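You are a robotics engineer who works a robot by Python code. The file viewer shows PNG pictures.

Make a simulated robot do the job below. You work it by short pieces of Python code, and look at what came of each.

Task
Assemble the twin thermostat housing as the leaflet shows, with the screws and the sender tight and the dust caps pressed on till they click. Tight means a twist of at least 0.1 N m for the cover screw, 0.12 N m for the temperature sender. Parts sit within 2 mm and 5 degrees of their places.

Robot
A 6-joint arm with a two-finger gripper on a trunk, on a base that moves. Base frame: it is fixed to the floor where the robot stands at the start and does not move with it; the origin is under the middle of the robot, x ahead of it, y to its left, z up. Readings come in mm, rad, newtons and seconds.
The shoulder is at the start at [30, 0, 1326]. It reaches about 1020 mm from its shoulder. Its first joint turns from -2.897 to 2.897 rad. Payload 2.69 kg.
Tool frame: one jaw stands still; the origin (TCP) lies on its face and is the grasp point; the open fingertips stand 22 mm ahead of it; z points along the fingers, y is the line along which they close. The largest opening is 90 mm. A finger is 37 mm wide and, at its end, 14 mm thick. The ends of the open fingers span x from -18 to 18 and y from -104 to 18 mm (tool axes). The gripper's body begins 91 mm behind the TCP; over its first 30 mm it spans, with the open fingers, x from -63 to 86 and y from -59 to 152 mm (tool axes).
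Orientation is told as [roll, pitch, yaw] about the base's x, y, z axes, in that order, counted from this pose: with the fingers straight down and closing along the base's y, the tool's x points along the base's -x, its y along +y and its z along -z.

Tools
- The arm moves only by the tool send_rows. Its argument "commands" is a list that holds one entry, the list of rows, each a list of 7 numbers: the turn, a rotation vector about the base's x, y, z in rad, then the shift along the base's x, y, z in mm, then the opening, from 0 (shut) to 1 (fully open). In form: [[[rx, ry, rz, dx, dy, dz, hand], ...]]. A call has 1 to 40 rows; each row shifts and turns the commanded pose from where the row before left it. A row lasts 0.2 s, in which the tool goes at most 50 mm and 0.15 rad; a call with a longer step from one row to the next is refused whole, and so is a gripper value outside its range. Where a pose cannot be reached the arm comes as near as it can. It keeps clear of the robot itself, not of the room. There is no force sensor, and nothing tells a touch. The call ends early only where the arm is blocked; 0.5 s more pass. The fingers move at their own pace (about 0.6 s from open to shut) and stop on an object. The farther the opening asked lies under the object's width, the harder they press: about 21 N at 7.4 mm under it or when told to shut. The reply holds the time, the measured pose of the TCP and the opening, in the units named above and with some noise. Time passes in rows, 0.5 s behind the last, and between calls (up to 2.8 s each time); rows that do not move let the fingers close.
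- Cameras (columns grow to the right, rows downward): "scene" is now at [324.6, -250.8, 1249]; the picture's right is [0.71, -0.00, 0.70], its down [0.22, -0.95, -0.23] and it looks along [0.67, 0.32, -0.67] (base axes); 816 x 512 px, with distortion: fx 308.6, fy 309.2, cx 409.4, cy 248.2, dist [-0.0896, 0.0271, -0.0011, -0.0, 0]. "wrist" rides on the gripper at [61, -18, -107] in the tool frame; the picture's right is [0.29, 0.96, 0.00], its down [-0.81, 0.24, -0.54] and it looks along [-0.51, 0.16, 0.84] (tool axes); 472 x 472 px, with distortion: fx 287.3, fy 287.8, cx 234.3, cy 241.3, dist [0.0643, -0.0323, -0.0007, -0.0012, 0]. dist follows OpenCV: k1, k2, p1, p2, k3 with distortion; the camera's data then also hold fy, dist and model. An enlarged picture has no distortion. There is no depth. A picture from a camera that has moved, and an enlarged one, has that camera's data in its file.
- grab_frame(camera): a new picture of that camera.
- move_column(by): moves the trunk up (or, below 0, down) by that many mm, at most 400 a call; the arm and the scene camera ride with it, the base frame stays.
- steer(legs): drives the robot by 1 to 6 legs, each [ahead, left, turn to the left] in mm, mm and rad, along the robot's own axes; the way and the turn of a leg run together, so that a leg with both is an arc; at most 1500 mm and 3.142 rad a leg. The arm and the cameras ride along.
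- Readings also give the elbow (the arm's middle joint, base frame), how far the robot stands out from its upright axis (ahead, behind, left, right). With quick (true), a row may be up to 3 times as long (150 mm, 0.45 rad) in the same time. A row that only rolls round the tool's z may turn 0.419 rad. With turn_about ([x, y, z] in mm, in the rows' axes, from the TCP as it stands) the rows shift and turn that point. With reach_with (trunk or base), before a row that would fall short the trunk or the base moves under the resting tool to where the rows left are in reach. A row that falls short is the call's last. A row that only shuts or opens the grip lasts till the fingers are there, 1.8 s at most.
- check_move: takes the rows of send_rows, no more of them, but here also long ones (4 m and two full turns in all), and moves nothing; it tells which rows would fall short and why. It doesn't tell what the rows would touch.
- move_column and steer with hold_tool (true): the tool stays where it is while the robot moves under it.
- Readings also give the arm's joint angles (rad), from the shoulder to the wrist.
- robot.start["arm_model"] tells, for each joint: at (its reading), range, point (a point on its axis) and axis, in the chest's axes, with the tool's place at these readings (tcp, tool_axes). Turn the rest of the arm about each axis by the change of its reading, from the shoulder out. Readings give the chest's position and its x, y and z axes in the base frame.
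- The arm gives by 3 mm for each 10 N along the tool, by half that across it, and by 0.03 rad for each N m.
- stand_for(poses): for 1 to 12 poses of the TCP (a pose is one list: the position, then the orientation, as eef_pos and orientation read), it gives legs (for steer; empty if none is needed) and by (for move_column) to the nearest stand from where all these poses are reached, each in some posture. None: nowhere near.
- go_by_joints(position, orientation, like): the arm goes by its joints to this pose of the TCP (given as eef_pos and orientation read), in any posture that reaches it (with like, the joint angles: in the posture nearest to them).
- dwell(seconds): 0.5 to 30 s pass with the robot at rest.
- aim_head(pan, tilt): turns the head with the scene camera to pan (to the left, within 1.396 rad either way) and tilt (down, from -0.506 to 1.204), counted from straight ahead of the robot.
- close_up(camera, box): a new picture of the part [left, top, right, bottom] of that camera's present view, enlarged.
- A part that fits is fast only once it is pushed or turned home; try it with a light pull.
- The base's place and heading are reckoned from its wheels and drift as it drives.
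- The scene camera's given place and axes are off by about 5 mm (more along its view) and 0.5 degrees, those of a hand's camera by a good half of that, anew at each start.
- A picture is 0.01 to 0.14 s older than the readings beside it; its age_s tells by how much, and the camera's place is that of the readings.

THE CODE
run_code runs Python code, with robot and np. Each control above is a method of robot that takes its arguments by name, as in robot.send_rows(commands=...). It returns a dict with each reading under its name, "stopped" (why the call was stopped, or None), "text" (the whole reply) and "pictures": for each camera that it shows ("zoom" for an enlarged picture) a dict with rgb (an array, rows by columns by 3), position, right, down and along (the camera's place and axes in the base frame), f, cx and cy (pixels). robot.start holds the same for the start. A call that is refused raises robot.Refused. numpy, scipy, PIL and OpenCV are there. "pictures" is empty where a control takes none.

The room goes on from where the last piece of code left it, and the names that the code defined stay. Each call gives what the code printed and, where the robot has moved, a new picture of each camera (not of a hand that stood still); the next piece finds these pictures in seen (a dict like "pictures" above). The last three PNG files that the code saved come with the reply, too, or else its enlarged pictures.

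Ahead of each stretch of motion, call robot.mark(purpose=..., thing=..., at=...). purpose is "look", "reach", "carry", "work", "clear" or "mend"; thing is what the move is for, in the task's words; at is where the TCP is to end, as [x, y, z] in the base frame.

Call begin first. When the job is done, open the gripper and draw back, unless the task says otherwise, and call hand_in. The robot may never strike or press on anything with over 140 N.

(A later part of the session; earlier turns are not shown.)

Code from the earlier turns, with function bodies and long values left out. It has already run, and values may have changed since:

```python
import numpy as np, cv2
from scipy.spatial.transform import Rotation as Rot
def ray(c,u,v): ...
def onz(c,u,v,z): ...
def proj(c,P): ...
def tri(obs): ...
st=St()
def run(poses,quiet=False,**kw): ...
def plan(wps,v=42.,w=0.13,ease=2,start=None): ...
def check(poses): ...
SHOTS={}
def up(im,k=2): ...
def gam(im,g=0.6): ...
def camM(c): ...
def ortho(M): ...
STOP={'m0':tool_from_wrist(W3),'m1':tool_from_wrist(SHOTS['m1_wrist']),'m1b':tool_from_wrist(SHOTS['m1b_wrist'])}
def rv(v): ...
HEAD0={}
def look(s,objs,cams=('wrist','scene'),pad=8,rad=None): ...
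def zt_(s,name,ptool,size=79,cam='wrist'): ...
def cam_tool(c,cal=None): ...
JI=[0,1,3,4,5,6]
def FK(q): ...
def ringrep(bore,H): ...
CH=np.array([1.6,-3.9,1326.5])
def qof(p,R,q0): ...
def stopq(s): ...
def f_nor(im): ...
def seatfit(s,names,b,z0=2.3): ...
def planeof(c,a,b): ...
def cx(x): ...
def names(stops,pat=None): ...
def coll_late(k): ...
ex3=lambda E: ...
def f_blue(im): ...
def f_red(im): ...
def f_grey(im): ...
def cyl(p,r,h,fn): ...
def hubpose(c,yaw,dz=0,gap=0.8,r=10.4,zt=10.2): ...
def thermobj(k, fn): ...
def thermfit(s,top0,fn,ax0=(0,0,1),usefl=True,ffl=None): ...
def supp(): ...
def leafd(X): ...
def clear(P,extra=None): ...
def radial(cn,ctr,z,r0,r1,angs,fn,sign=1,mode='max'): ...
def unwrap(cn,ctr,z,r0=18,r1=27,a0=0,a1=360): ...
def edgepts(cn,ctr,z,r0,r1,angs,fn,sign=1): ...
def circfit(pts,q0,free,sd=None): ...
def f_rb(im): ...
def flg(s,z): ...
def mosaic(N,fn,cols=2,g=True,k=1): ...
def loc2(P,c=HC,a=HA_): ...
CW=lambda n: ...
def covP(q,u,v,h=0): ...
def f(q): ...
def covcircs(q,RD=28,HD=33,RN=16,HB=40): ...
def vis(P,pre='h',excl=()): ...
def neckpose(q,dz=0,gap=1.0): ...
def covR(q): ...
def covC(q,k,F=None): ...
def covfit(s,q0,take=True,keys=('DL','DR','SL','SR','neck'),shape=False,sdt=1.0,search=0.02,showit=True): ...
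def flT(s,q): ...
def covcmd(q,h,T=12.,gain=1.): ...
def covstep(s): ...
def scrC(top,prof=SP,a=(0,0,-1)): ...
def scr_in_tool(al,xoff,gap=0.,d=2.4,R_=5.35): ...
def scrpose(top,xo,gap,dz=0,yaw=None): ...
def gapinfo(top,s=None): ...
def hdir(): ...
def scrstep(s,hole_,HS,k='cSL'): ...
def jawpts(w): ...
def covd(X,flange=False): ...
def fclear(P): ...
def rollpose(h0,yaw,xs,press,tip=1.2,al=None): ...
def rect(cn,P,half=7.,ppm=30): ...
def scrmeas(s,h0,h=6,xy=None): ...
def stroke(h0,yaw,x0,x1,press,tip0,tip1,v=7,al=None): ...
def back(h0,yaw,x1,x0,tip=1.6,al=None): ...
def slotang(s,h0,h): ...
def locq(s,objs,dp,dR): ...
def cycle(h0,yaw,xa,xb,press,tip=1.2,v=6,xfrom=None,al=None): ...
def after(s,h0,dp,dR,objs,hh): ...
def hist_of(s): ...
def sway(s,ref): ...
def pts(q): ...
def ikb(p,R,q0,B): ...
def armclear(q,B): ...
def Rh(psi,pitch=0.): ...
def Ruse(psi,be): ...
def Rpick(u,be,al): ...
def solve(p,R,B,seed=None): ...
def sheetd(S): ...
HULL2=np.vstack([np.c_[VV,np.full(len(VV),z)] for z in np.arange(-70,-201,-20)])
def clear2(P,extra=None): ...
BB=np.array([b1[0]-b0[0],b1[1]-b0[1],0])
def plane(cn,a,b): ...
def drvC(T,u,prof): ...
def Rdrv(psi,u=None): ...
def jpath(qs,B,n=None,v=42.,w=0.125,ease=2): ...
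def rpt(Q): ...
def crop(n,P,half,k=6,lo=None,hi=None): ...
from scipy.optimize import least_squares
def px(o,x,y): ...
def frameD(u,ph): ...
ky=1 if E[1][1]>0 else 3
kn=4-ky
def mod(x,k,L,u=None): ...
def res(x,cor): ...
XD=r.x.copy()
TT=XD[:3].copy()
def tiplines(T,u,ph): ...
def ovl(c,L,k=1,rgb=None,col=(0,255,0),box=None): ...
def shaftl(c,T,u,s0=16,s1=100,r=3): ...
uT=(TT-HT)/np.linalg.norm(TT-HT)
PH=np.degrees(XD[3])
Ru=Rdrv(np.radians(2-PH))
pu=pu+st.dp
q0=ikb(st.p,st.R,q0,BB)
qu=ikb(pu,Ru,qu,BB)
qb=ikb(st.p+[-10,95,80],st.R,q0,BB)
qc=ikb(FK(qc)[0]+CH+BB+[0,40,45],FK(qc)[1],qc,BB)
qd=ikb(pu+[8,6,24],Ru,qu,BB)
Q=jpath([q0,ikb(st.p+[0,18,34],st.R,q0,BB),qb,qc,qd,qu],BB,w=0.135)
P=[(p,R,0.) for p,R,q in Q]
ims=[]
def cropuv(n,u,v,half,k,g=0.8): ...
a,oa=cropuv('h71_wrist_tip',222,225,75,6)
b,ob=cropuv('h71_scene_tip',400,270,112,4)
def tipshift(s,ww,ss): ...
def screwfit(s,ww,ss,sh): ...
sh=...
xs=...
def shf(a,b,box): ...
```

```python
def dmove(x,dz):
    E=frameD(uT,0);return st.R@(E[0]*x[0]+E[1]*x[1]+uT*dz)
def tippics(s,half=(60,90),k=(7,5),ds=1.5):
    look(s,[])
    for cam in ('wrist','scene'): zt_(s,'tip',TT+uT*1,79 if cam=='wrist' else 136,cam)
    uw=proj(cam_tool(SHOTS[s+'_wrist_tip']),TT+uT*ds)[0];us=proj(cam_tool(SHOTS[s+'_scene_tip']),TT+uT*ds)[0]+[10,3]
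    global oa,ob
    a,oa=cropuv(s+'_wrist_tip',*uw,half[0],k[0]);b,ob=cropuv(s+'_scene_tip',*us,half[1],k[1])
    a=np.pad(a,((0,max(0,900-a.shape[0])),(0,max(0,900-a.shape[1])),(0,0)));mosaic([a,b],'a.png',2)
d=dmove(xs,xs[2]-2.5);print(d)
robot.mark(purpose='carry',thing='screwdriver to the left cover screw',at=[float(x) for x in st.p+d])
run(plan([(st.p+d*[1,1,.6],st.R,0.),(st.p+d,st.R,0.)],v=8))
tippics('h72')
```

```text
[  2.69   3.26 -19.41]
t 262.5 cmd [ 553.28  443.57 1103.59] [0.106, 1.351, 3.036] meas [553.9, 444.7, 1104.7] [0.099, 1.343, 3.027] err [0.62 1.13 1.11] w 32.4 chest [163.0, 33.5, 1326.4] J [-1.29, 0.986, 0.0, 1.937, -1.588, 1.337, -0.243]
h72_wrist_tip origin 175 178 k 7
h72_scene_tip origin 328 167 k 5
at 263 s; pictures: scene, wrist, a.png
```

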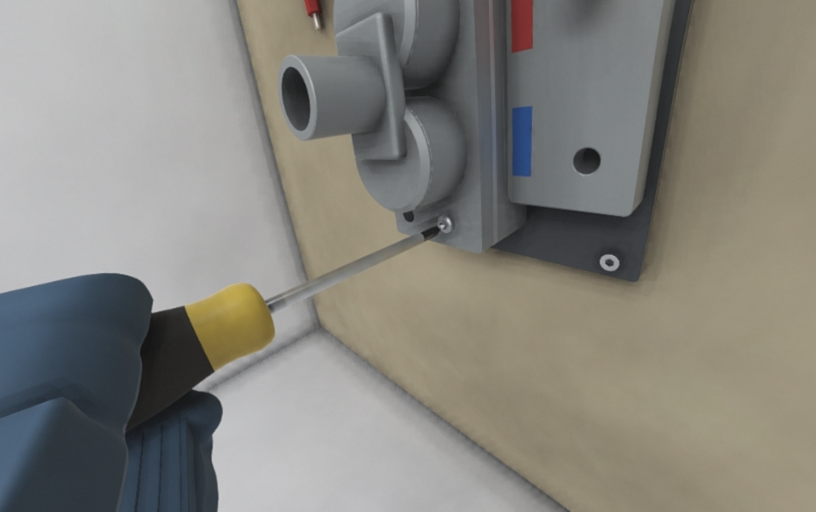

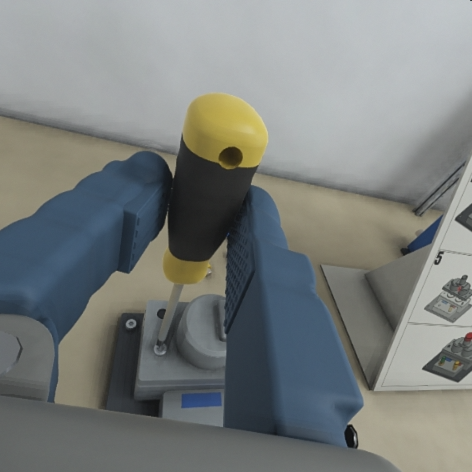

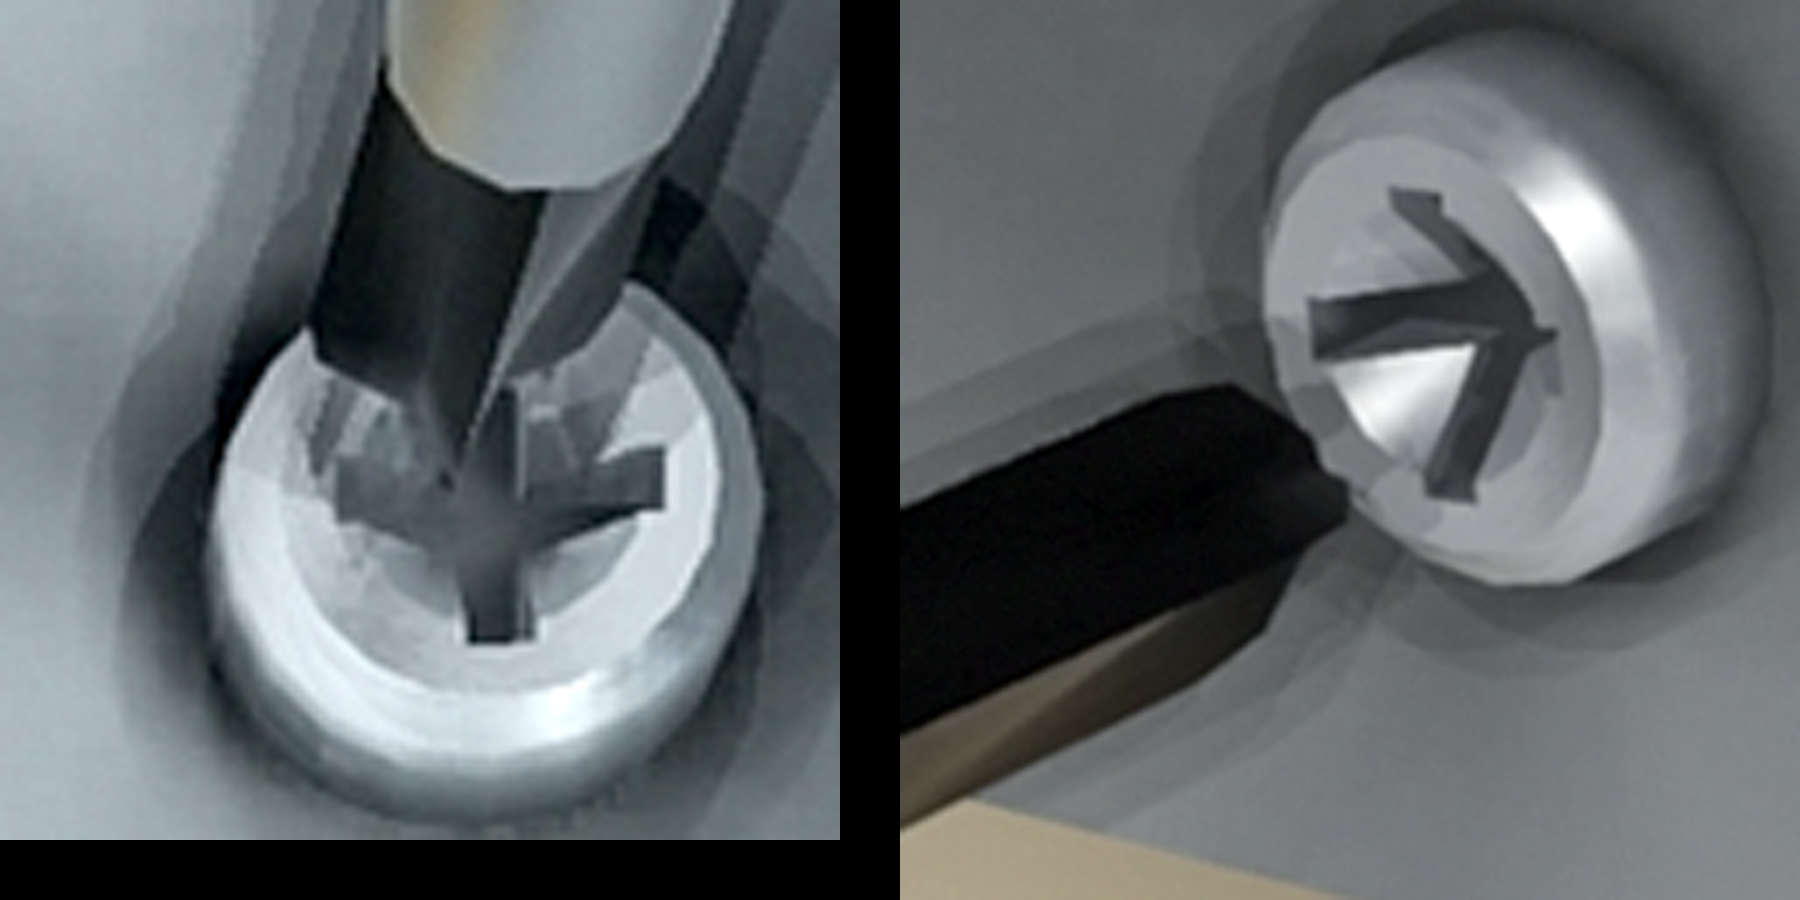

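```python
sh=tipshift('h72',[(px(oa,312,315),kn,'A'),(px(oa,319,362),kn,'B'),(px(oa,458,470),2,'B')],
 [(px(ob,328,383),ky,'B'),(px(ob,413,437),ky,'C'),(px(ob,445,520),2,'B'),(px(ob,446,485),2,'C'),(px(ob,363,632),kn,'B')])
W_=[px(oa,*p) for p in((502,643),(335,492),(665,478))];W_.append(W_[1]+W_[2]-W_[0])
xs=screwfit('h72',W_,[px(ob,*p) for p in((515,190),(551,499),(410,330),(660,360))],sh)
```

```text
wrist tip shift [ 1.1 -0.4] sd [0.4 0.9]
scene tip shift [11.6  3.1] sd [0.6 0.4]
screw top from tip: fwd 0.01 left -1.73 down 3.48 slot 14.6 (blade 14.3) r 3.25 rms 0.44
at 263 s; pictures: none, as the robot has not moved
```

```python
d=dmove(xs,xs[2]+2.8);print(d)
robot.mark(purpose='work',thing='screwdriver in the left cover screw',at=[float(x) for x in st.p+d])
p0=st.p.copy()
run([(p0+d*[.8,.8,.2],st.R,0.),(p0+d*[1,1,.45],st.R,0.),(p0+d*[1,1,.75],st.R,0.),(p0+d,st.R,0.)])
tippics('h73')
```

```text
[-0.36 -1.69 -6.28]
t 263.5 cmd [ 552.92  441.88 1097.31] [0.106, 1.351, 3.036] meas [551.0, 442.7, 1099.6] [0.097, 1.348, 3.026] err [-1.92  0.82  2.29] w 32.4 chest [162.9, 33.3, 1326.4] J [-1.292, 1.002, 0.0, 1.934, -1.588, 1.34, -0.229]
h73_wrist_tip origin 175 178 k 7
h73_scene_tip origin 328 167 k 5
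at 264 s; pictures: scene, wrist, a.png
```

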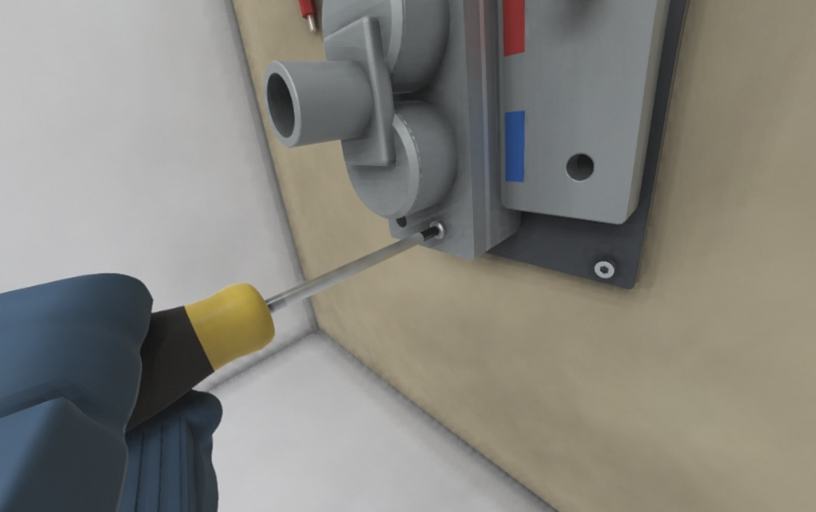

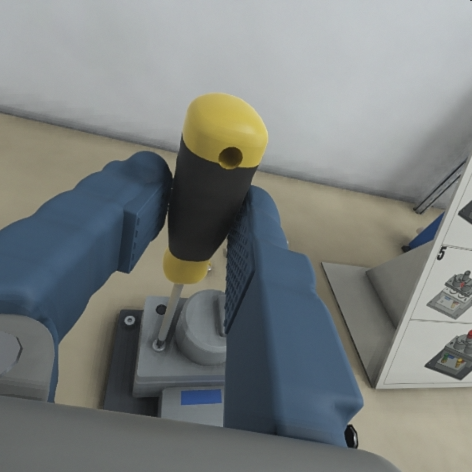

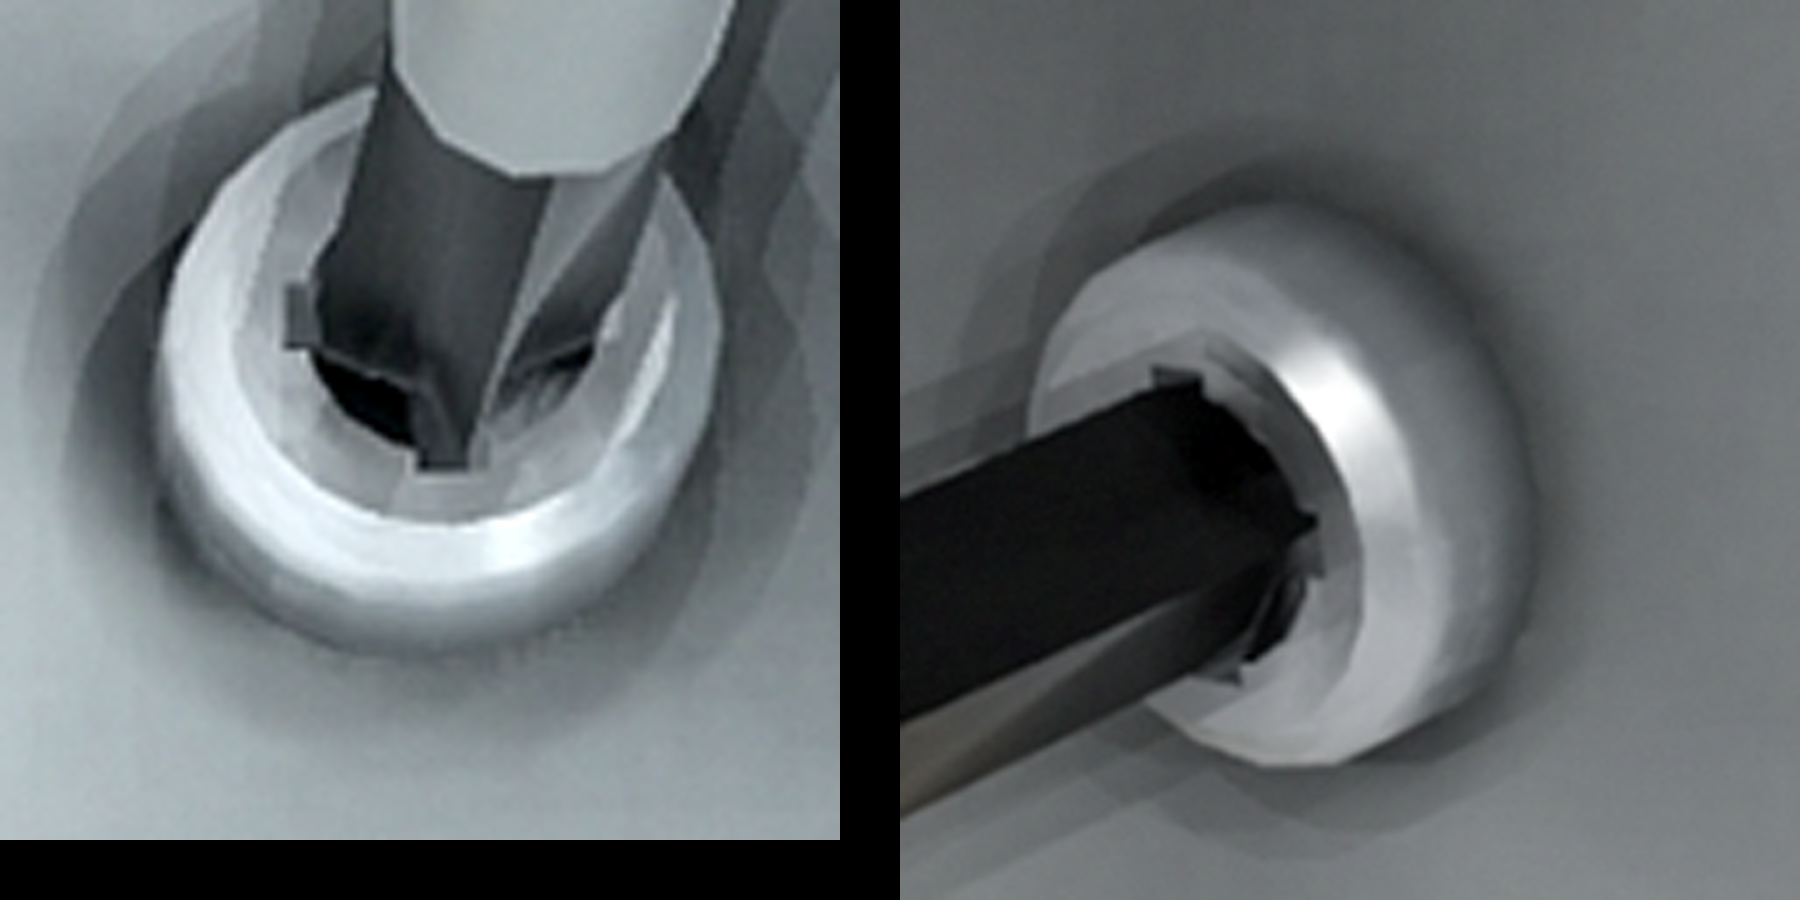

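```python
def turnD(deg,dz=0.,step=4.,dxy=(0,0),pre=0.):
    c=st.p+st.R@TT;R0=st.R.copy();n=max(1,int(np.ceil(abs(deg)/step)));P=[]
    if pre: c=c+[0,0,-pre];P.append((c-R0@TT,R0,0.))
    for i in range(1,n+1):
        R=rv(np.array([0,0,np.radians(deg)*i/n]))@R0;P.append((c+np.array([*dxy,-dz])*i/n-R@TT,R,0.))
    return P
def psi(R=None): f=(st.R if R is None else R)@frameD(uT,0)[0];return np.degrees(np.arctan2(f[1],f[0]))
def hanpic(s):
    zt_(s,'hole',TT-uT*188+np.array([0,0,-14.]),100,'wrist');return gam(SHOTS[s+'_wrist_hole']['rgb'])
h0=hanpic('h73');TIPL=st.p+st.R@TT;print(TIPL,psi())
robot.mark(purpose='work',thing='tighten the left cover screw',at=[float(x) for x in st.p])
run(turnD(-15,pre=1.5));print(psi(),psi(st.mR))
tippics('h74');mosaic([h0,hanpic('h74')],'b.png',2)
```

```text
[568.97 456.27 942.66] -12.263634928879137
t 264.9 cmd [ 549.74  446.52 1095.81] [0.106, 1.351, 2.774] meas [547.6, 447.9, 1098.7] [0.12, 1.35, 2.795] err [-2.14  1.38  2.89] w 32.4 chest [162.7, 33.5, 1326.4] J [-1.293, 1.061, 0.0, 1.724, -1.318, 1.431, -0.377]
-27.263634928879135 -26.86192465346818
h74_wrist_tip origin 175 178 k 7
h74_scene_tip origin 328 167 k 5
at 265 s; pictures: scene, wrist, a.png, b.png
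```

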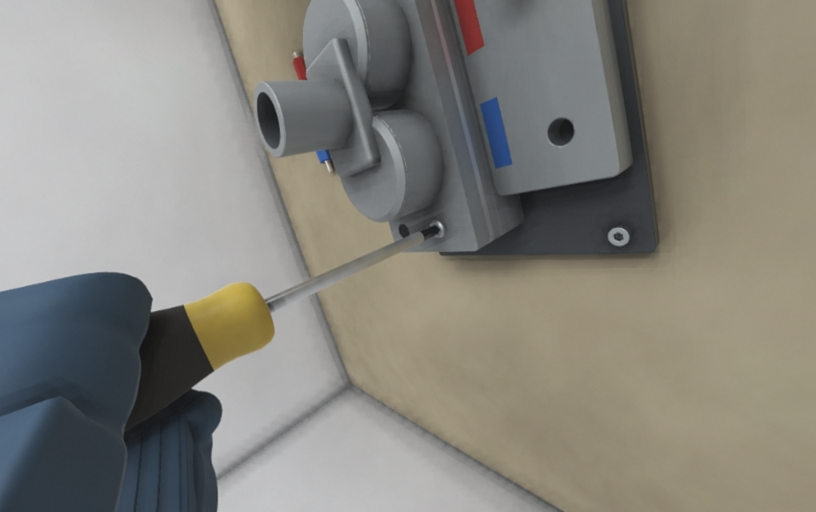

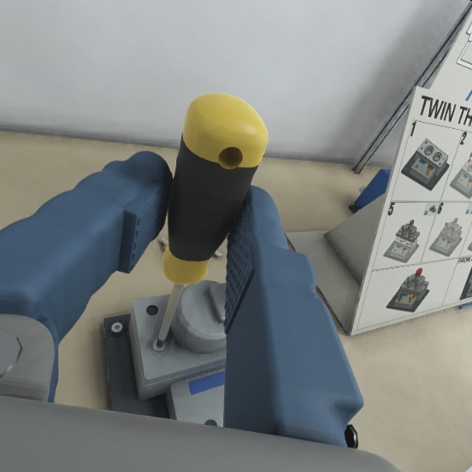

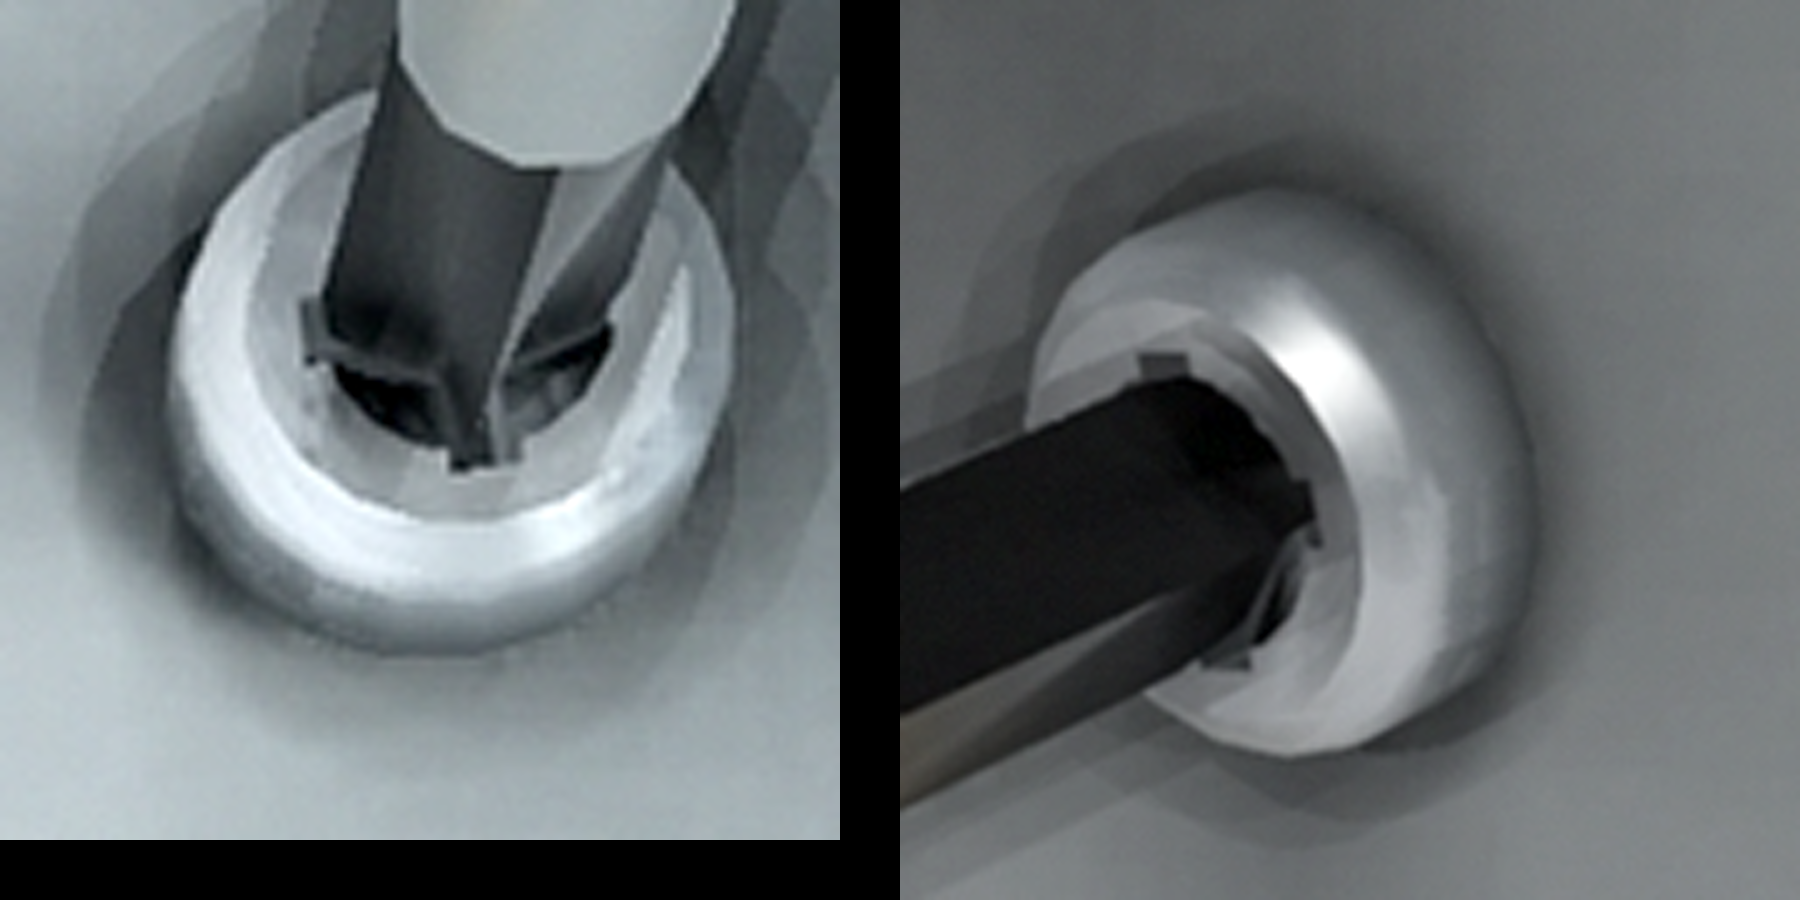

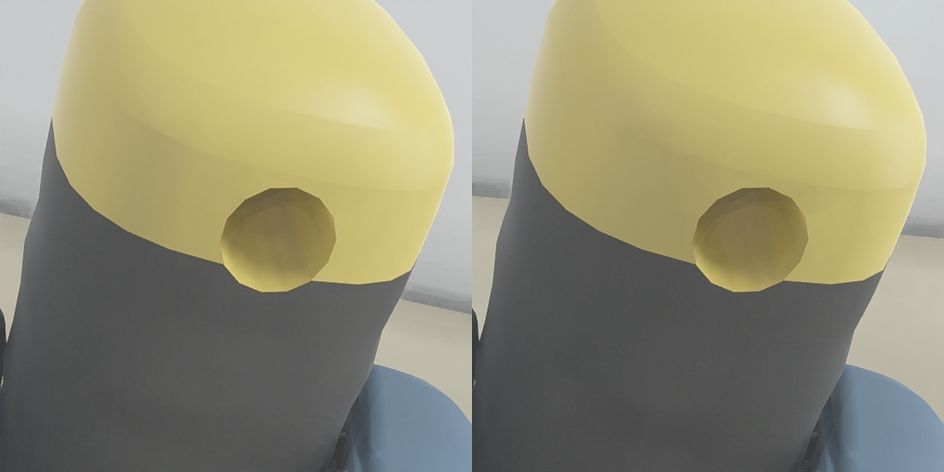

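```python
robot.mark(purpose='work',thing='tighten the left cover screw',at=[float(x) for x in st.p])
run(turnD(-20,dz=0.1));print(psi(),psi(st.mR),st.mp+st.mR@TT)
tippics('h75');mosaic([h0,hanpic('h75')],'b.png',2)
```

```text
t 266.3 cmd [ 547.57  453.69 1095.71] [0.106, 1.351, 2.425] meas [545.7, 455.4, 1099.1] [0.105, 1.347, 2.439] err [-1.87  1.71  3.39] w 32.4 chest [162.6, 33.3, 1326.4] J [-1.257, 1.168, 0.0, 1.415, -1.037, 1.628, -0.508]
-47.263634928879135 -46.42046955283351 [566.56 458.76 944.39]
h75_wrist_tip origin 175 178 k 7
h75_scene_tip origin 328 167 k 5
at 266 s; pictures: scene, wrist, a.png, b.png
```

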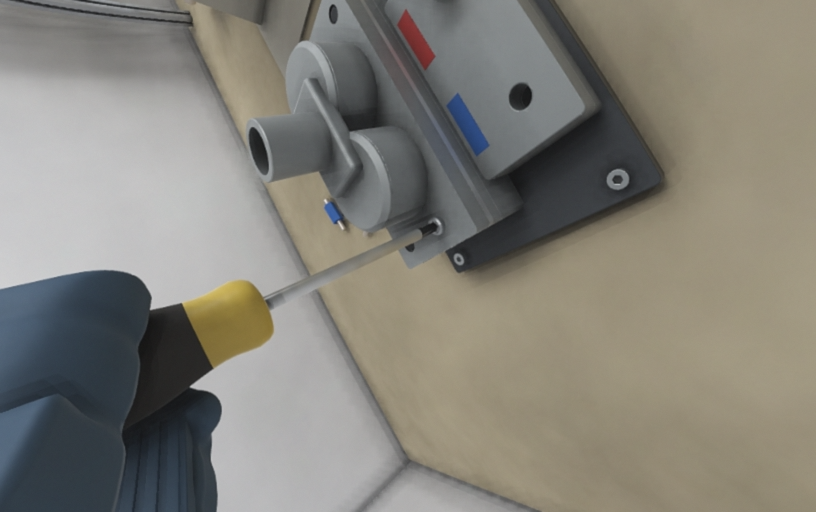

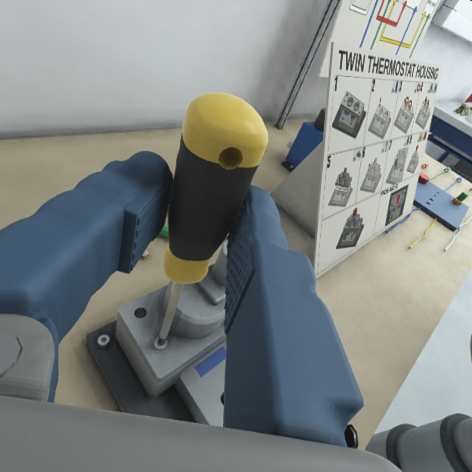

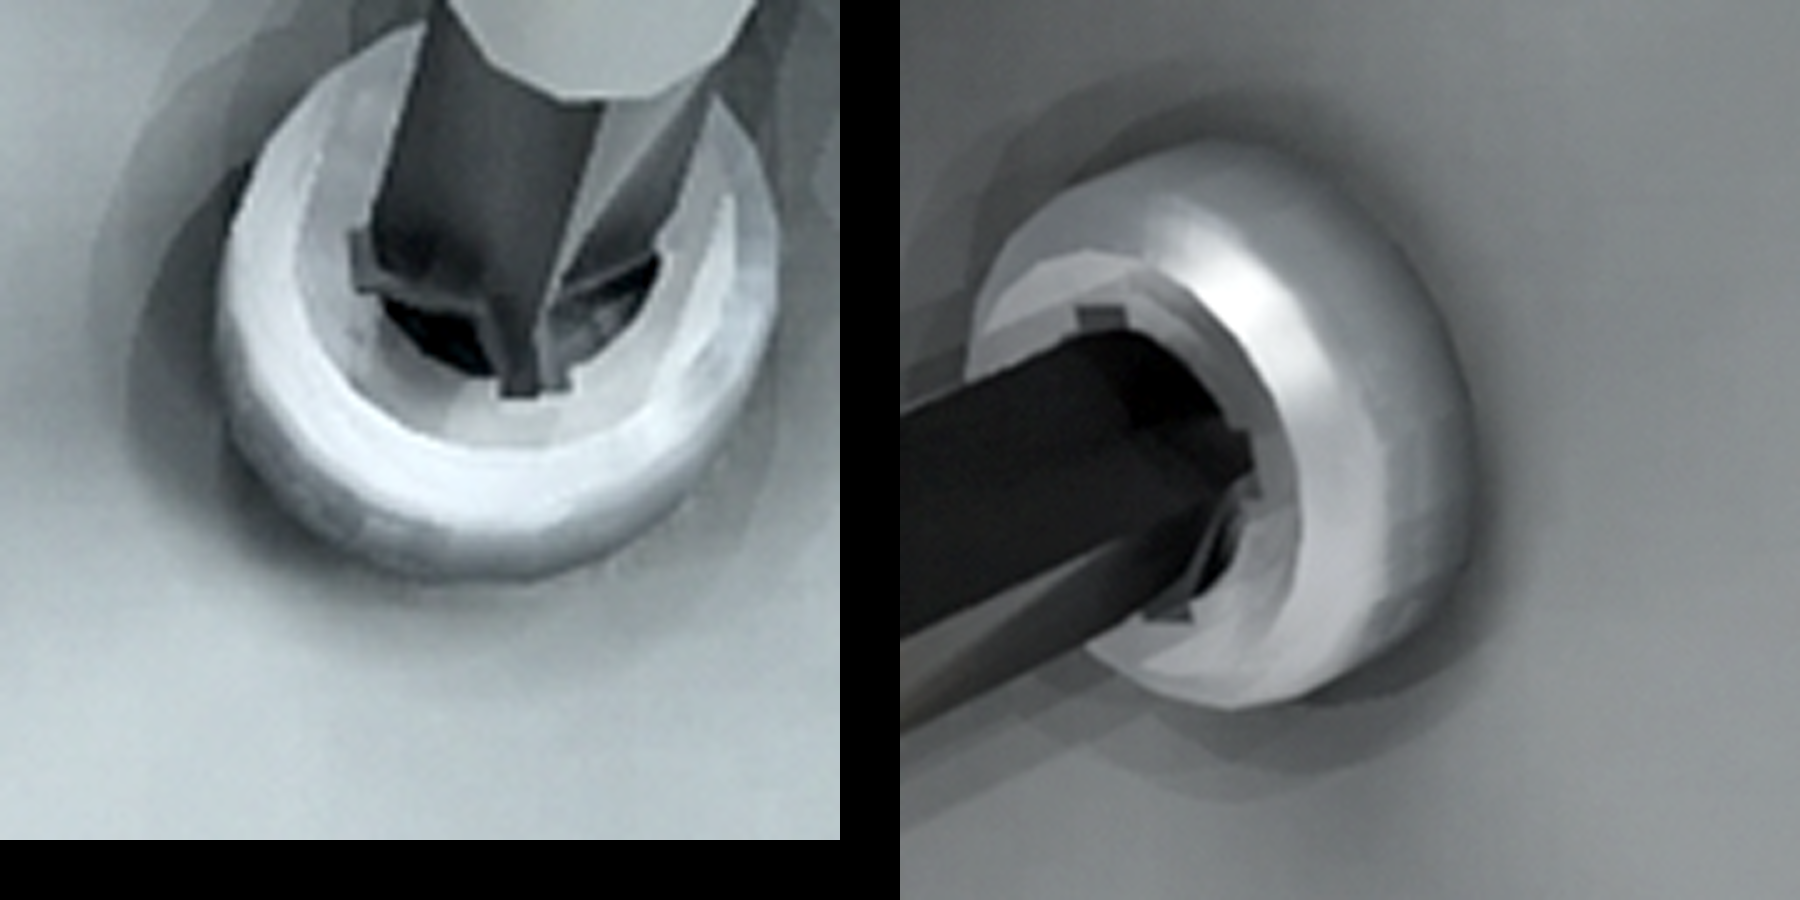

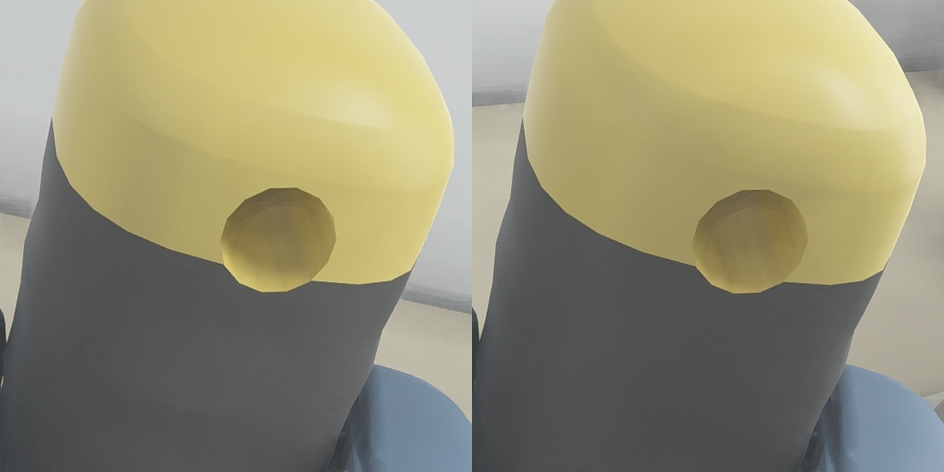

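```python
def qof(p,R): return ikb(p,R,np.array(st.last['joint angles'])[JI],BB)
for dg in (-18,-21,79):
    p,R,_=turnD(dg)[-1];q=qof(p,R);X=pts(q)+CH+BB;H=p+HULL2@R.T;print(dg,q.round(2),X[3].round(0),X[4].round(0),H[:,1].max().round(0))
P=turnD(-19,dz=0.1,dxy=(0.6,-0.7));print(check(P))
robot.mark(purpose='work',thing='tighten the left cover screw',at=[float(x) for x in P[-1][0]])
run(P);print(psi(),psi(st.mR),st.mp+st.mR@TT)
tippics('h76');mosaic([h0,hanpic('h76')],'b.png',2)
```

```text
-18 [-1.19  1.33  1.04 -0.84  1.89 -0.59] [ 384.  506. 1329.] [ 451.  671. 1147.] 659.0
-21 [-1.18  1.35  0.98 -0.82  1.94 -0.6 ] [ 391.  507. 1322.] [ 462.  677. 1147.] 661.0
79 [-1.02  0.97  2.33 -2.69  1.5   0.05] [ 391.  348. 1398.] [ 370.  313. 1147.] 451.0
every row is in reach
t 267.8 cmd [ 548.49  460.1  1095.61] [0.106, 1.351, 2.093] meas [546.8, 461.2, 1098.8] [0.061, 1.345, 2.065] err [-1.69  1.1   3.19] w 32.5 chest [163.2, 33.6, 1326.4] J [-1.189, 1.3, 0.0, 1.077, -0.84, 1.874, -0.567]
-66.26363492887914 -65.38827530938777 [568.79 458.61 944.23]
h76_wrist_tip origin 175 178 k 7
h76_scene_tip origin 328 167 k 5
at 268 s; pictures: scene, wrist, a.png, b.png
```

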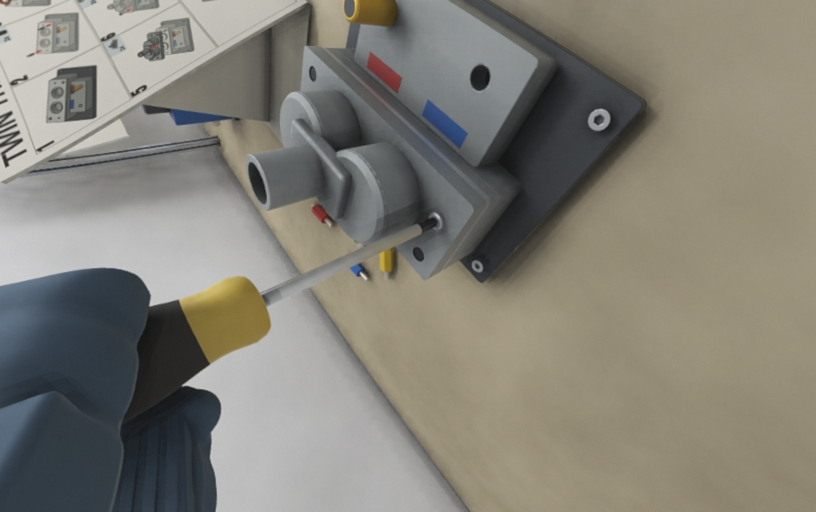

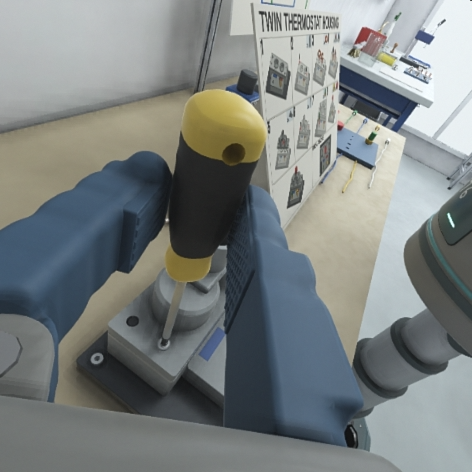

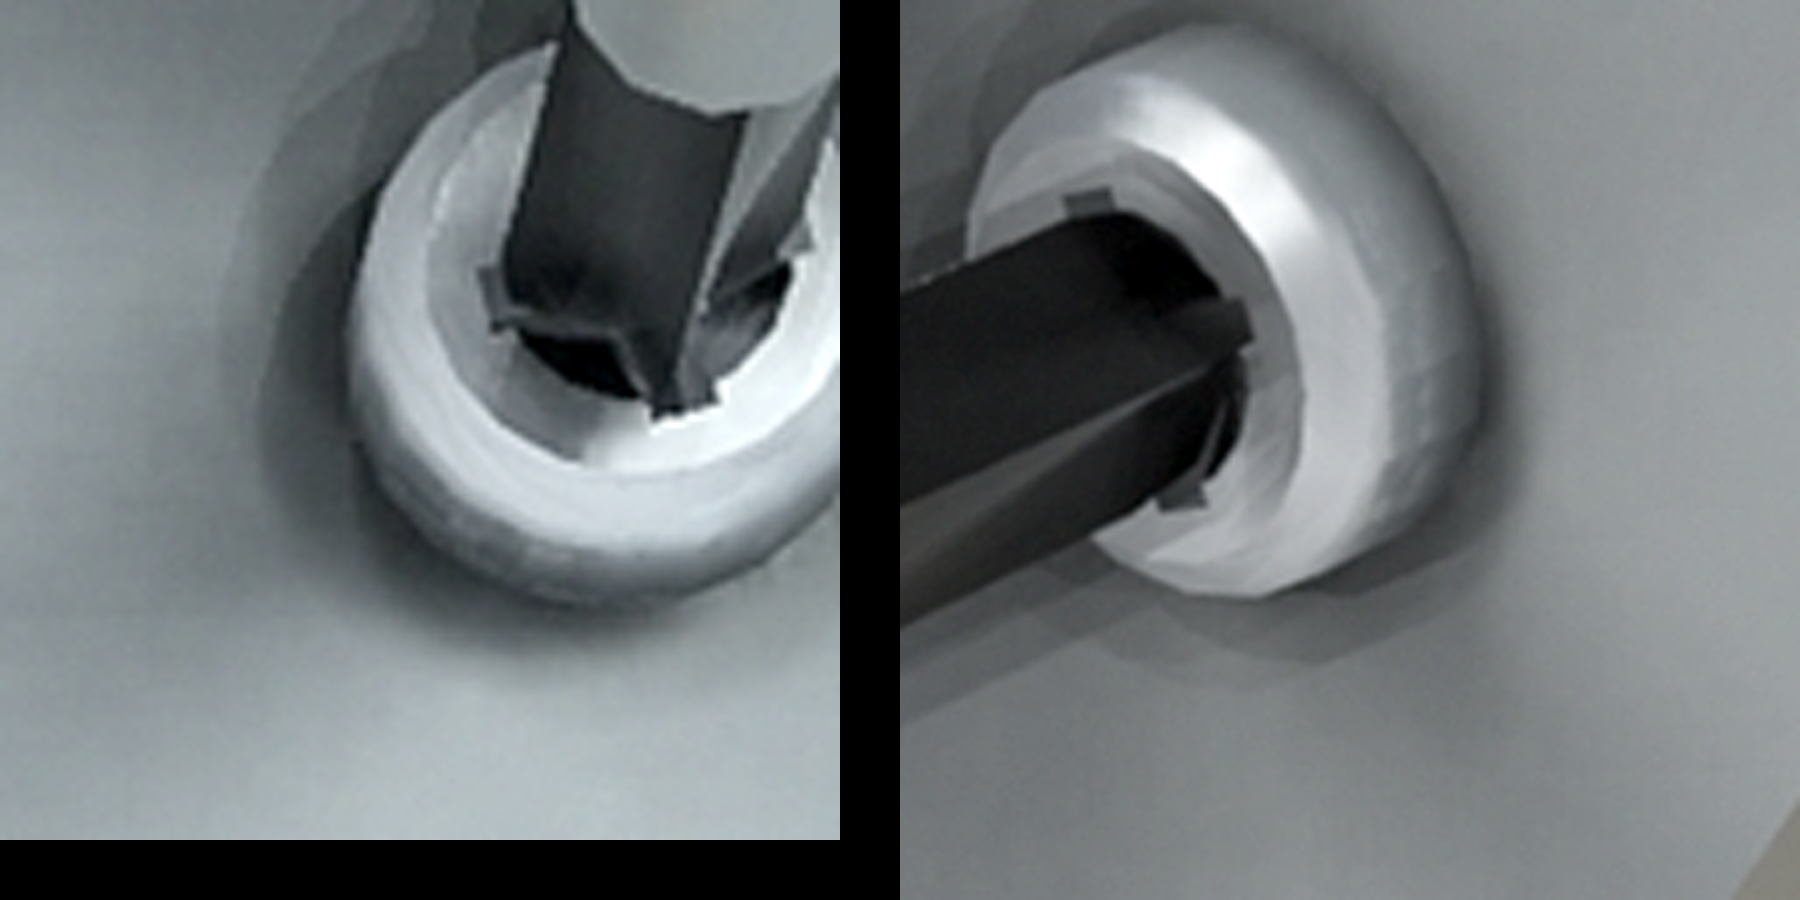

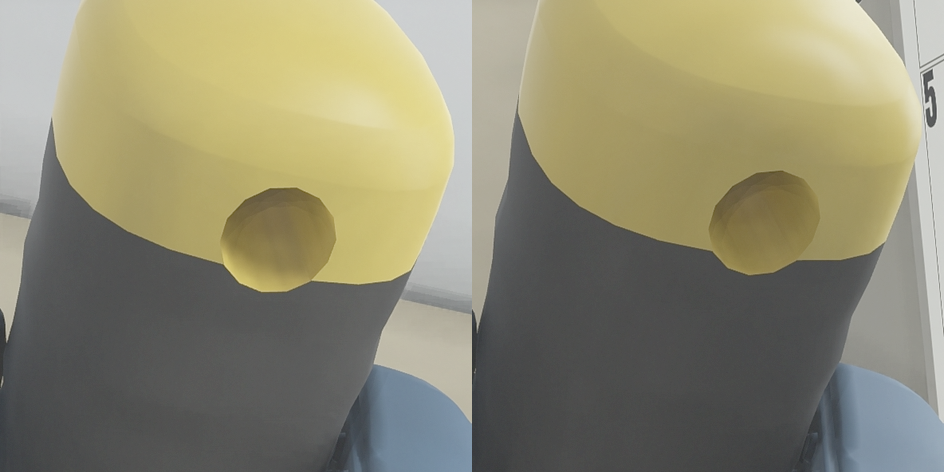

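```python
c=CW('h71_scene');print(onz(c,328,325,880),onz(c,460,420,880),onz(c,590,510,880),onz(c,250,10,880))
# wrist view of the driver: hole centre and screw-top centre
def wray(n,u,v): return ray(cam_tool(SHOTS[n]),u,v)
E=frameD(uT,0)
def onplane(n,u,v,s):
    o,d=wray(n,u,v);P0=TT-uT*s;t=((P0-o)@uT)/(d@uT);X=o+d*t-P0;return np.array([X@E[0],X@E[1]])
for n,(x,y) in (('h73',(452,318)),('h74',(467,316)),('h75',(515,243)),('h76',(645,263))):
    print(n,'tip f,l',onplane(n+'_wrist_tip',*px((175,178,7),x,y),2.3).round(2))
ims=[]
for s in ('h73','h75','h76'):
    ims.append(up(gam(SHOTS[s+'_scene']['rgb'])[250:450,100:300],3))
for s in ('h73','h75','h76'):
    ims.append(up(gam(SHOTS[s+'_wrist']['rgb'])[90:290,120:320],3))
mosaic(ims,'a.png',3)
```

```text
[981.55 757.38 880.  ] [636.14 760.33 880.  ] [472.68 761.71 880.  ] [970.37 201.51 880.  ]
h73 tip f,l [0.56 0.07]
h74 tip f,l [ 0.66 -0.2 ]
h75 tip f,l [ 2.31 -0.75]
h76 tip f,l [ 2.46 -3.34]
at 268 s; pictures: a.png
```

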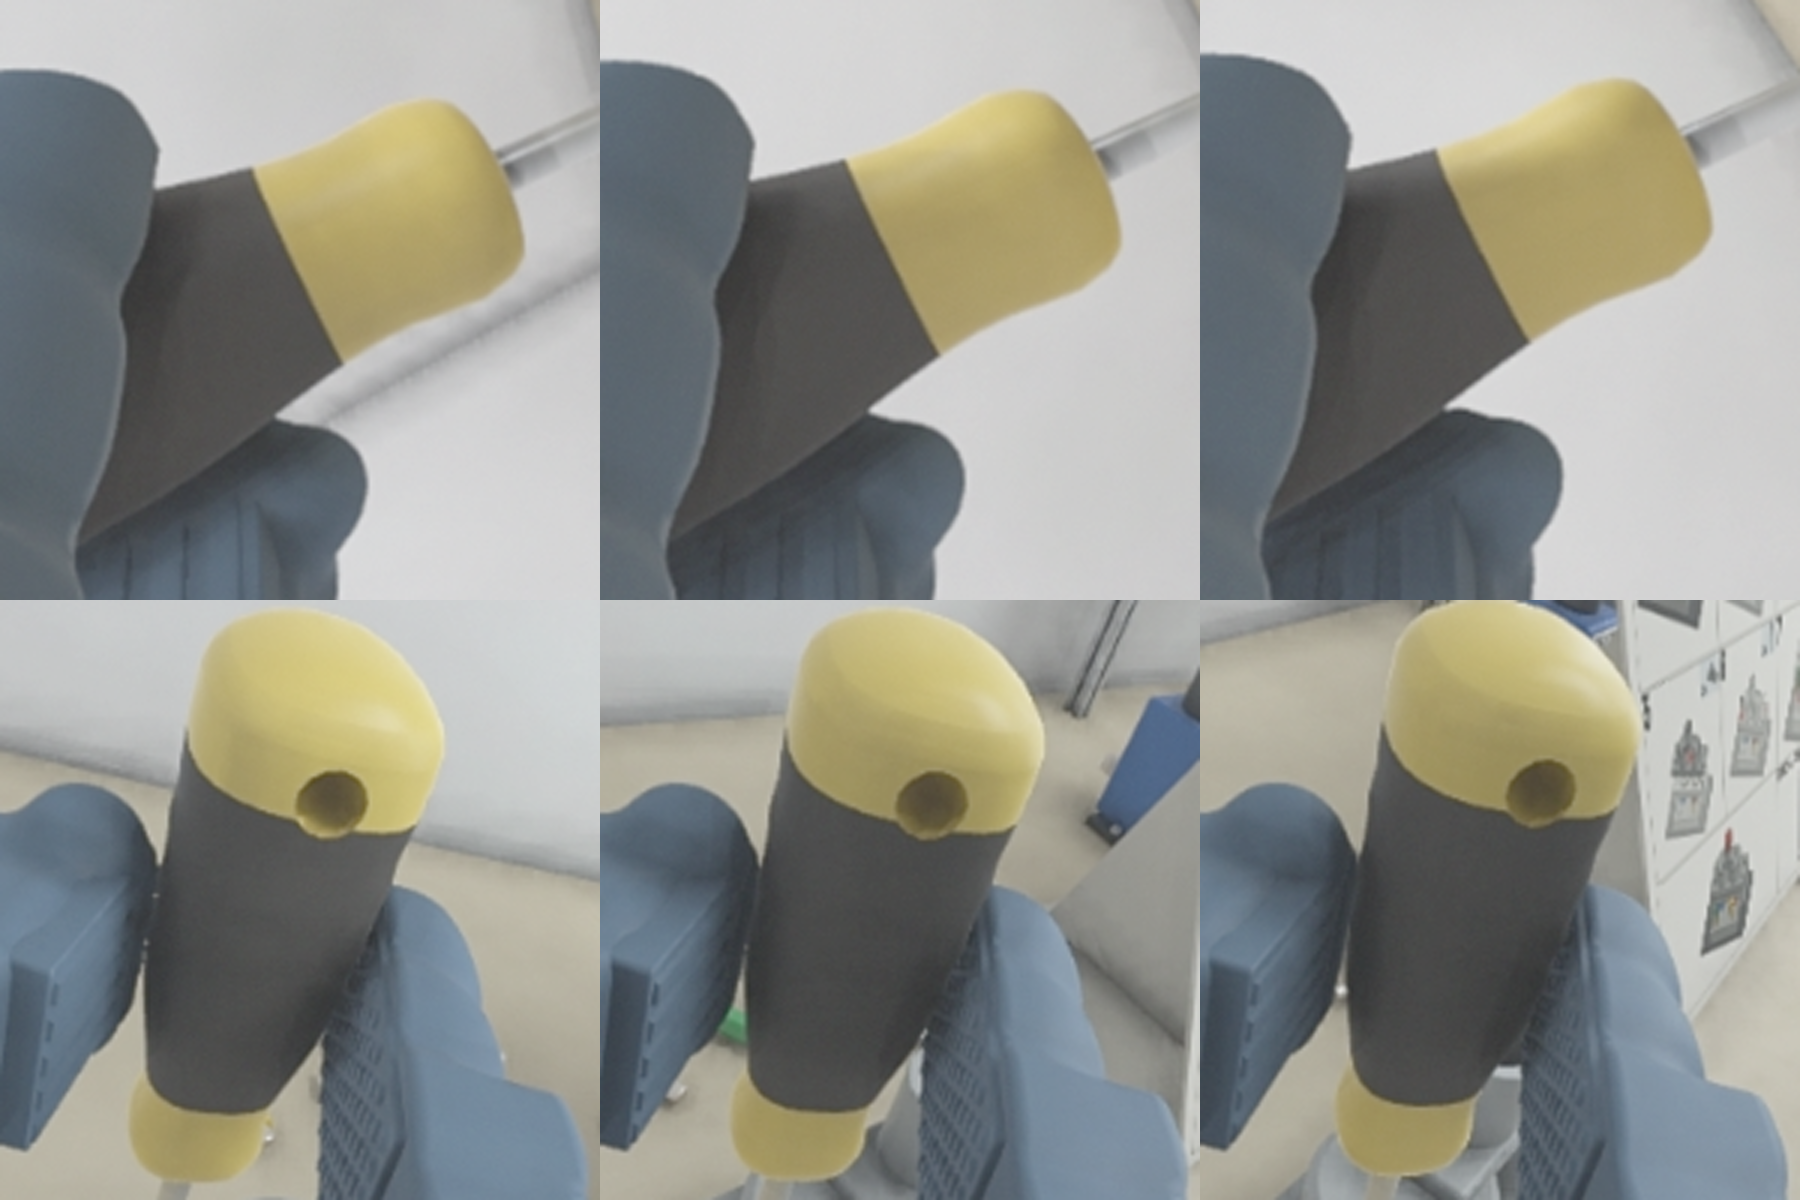

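```python
d=st.R@(E[0]*1.2+E[1]*-2.4);print(d)
P=turnD(-6,dz=0.0,step=2.,dxy=d[:2]);print(qof(*P[-1][:2]),check(P))
robot.mark(purpose='work',thing='tighten the left cover screw',at=[float(x) for x in P[-1][0]])
run(P);print(psi(),psi(st.mR),st.mp+st.mR@TT)
tippics('h77',half=(64,90));mosaic([h0,gam(SHOTS['h76_wrist_hole']['rgb']),hanpic('h77')],'b.png',3)
```

```text
[-1.71 -2.06  0.  ]
[-1.16  1.38  0.91 -0.78  1.99 -0.6 ] every row is in reach
t 268.7 cmd [ 547.37  460.21 1095.61] [0.106, 1.351, 1.989] meas [546.1, 463.4, 1098.4] [0.065, 1.347, 1.967] err [-1.27  3.19  2.79] w 32.5 chest [163.5, 34.1, 1324.5] J [-1.168, 1.344, 0.0, 0.972, -0.784, 1.962, -0.572]
-72.26363492887914 -71.2269485515998 [567.7  458.25 943.84]
h77_wrist_tip origin 171 174 k 7
h77_scene_tip origin 328 167 k 5
at 269 s; pictures: scene, wrist, a.png, b.png
```

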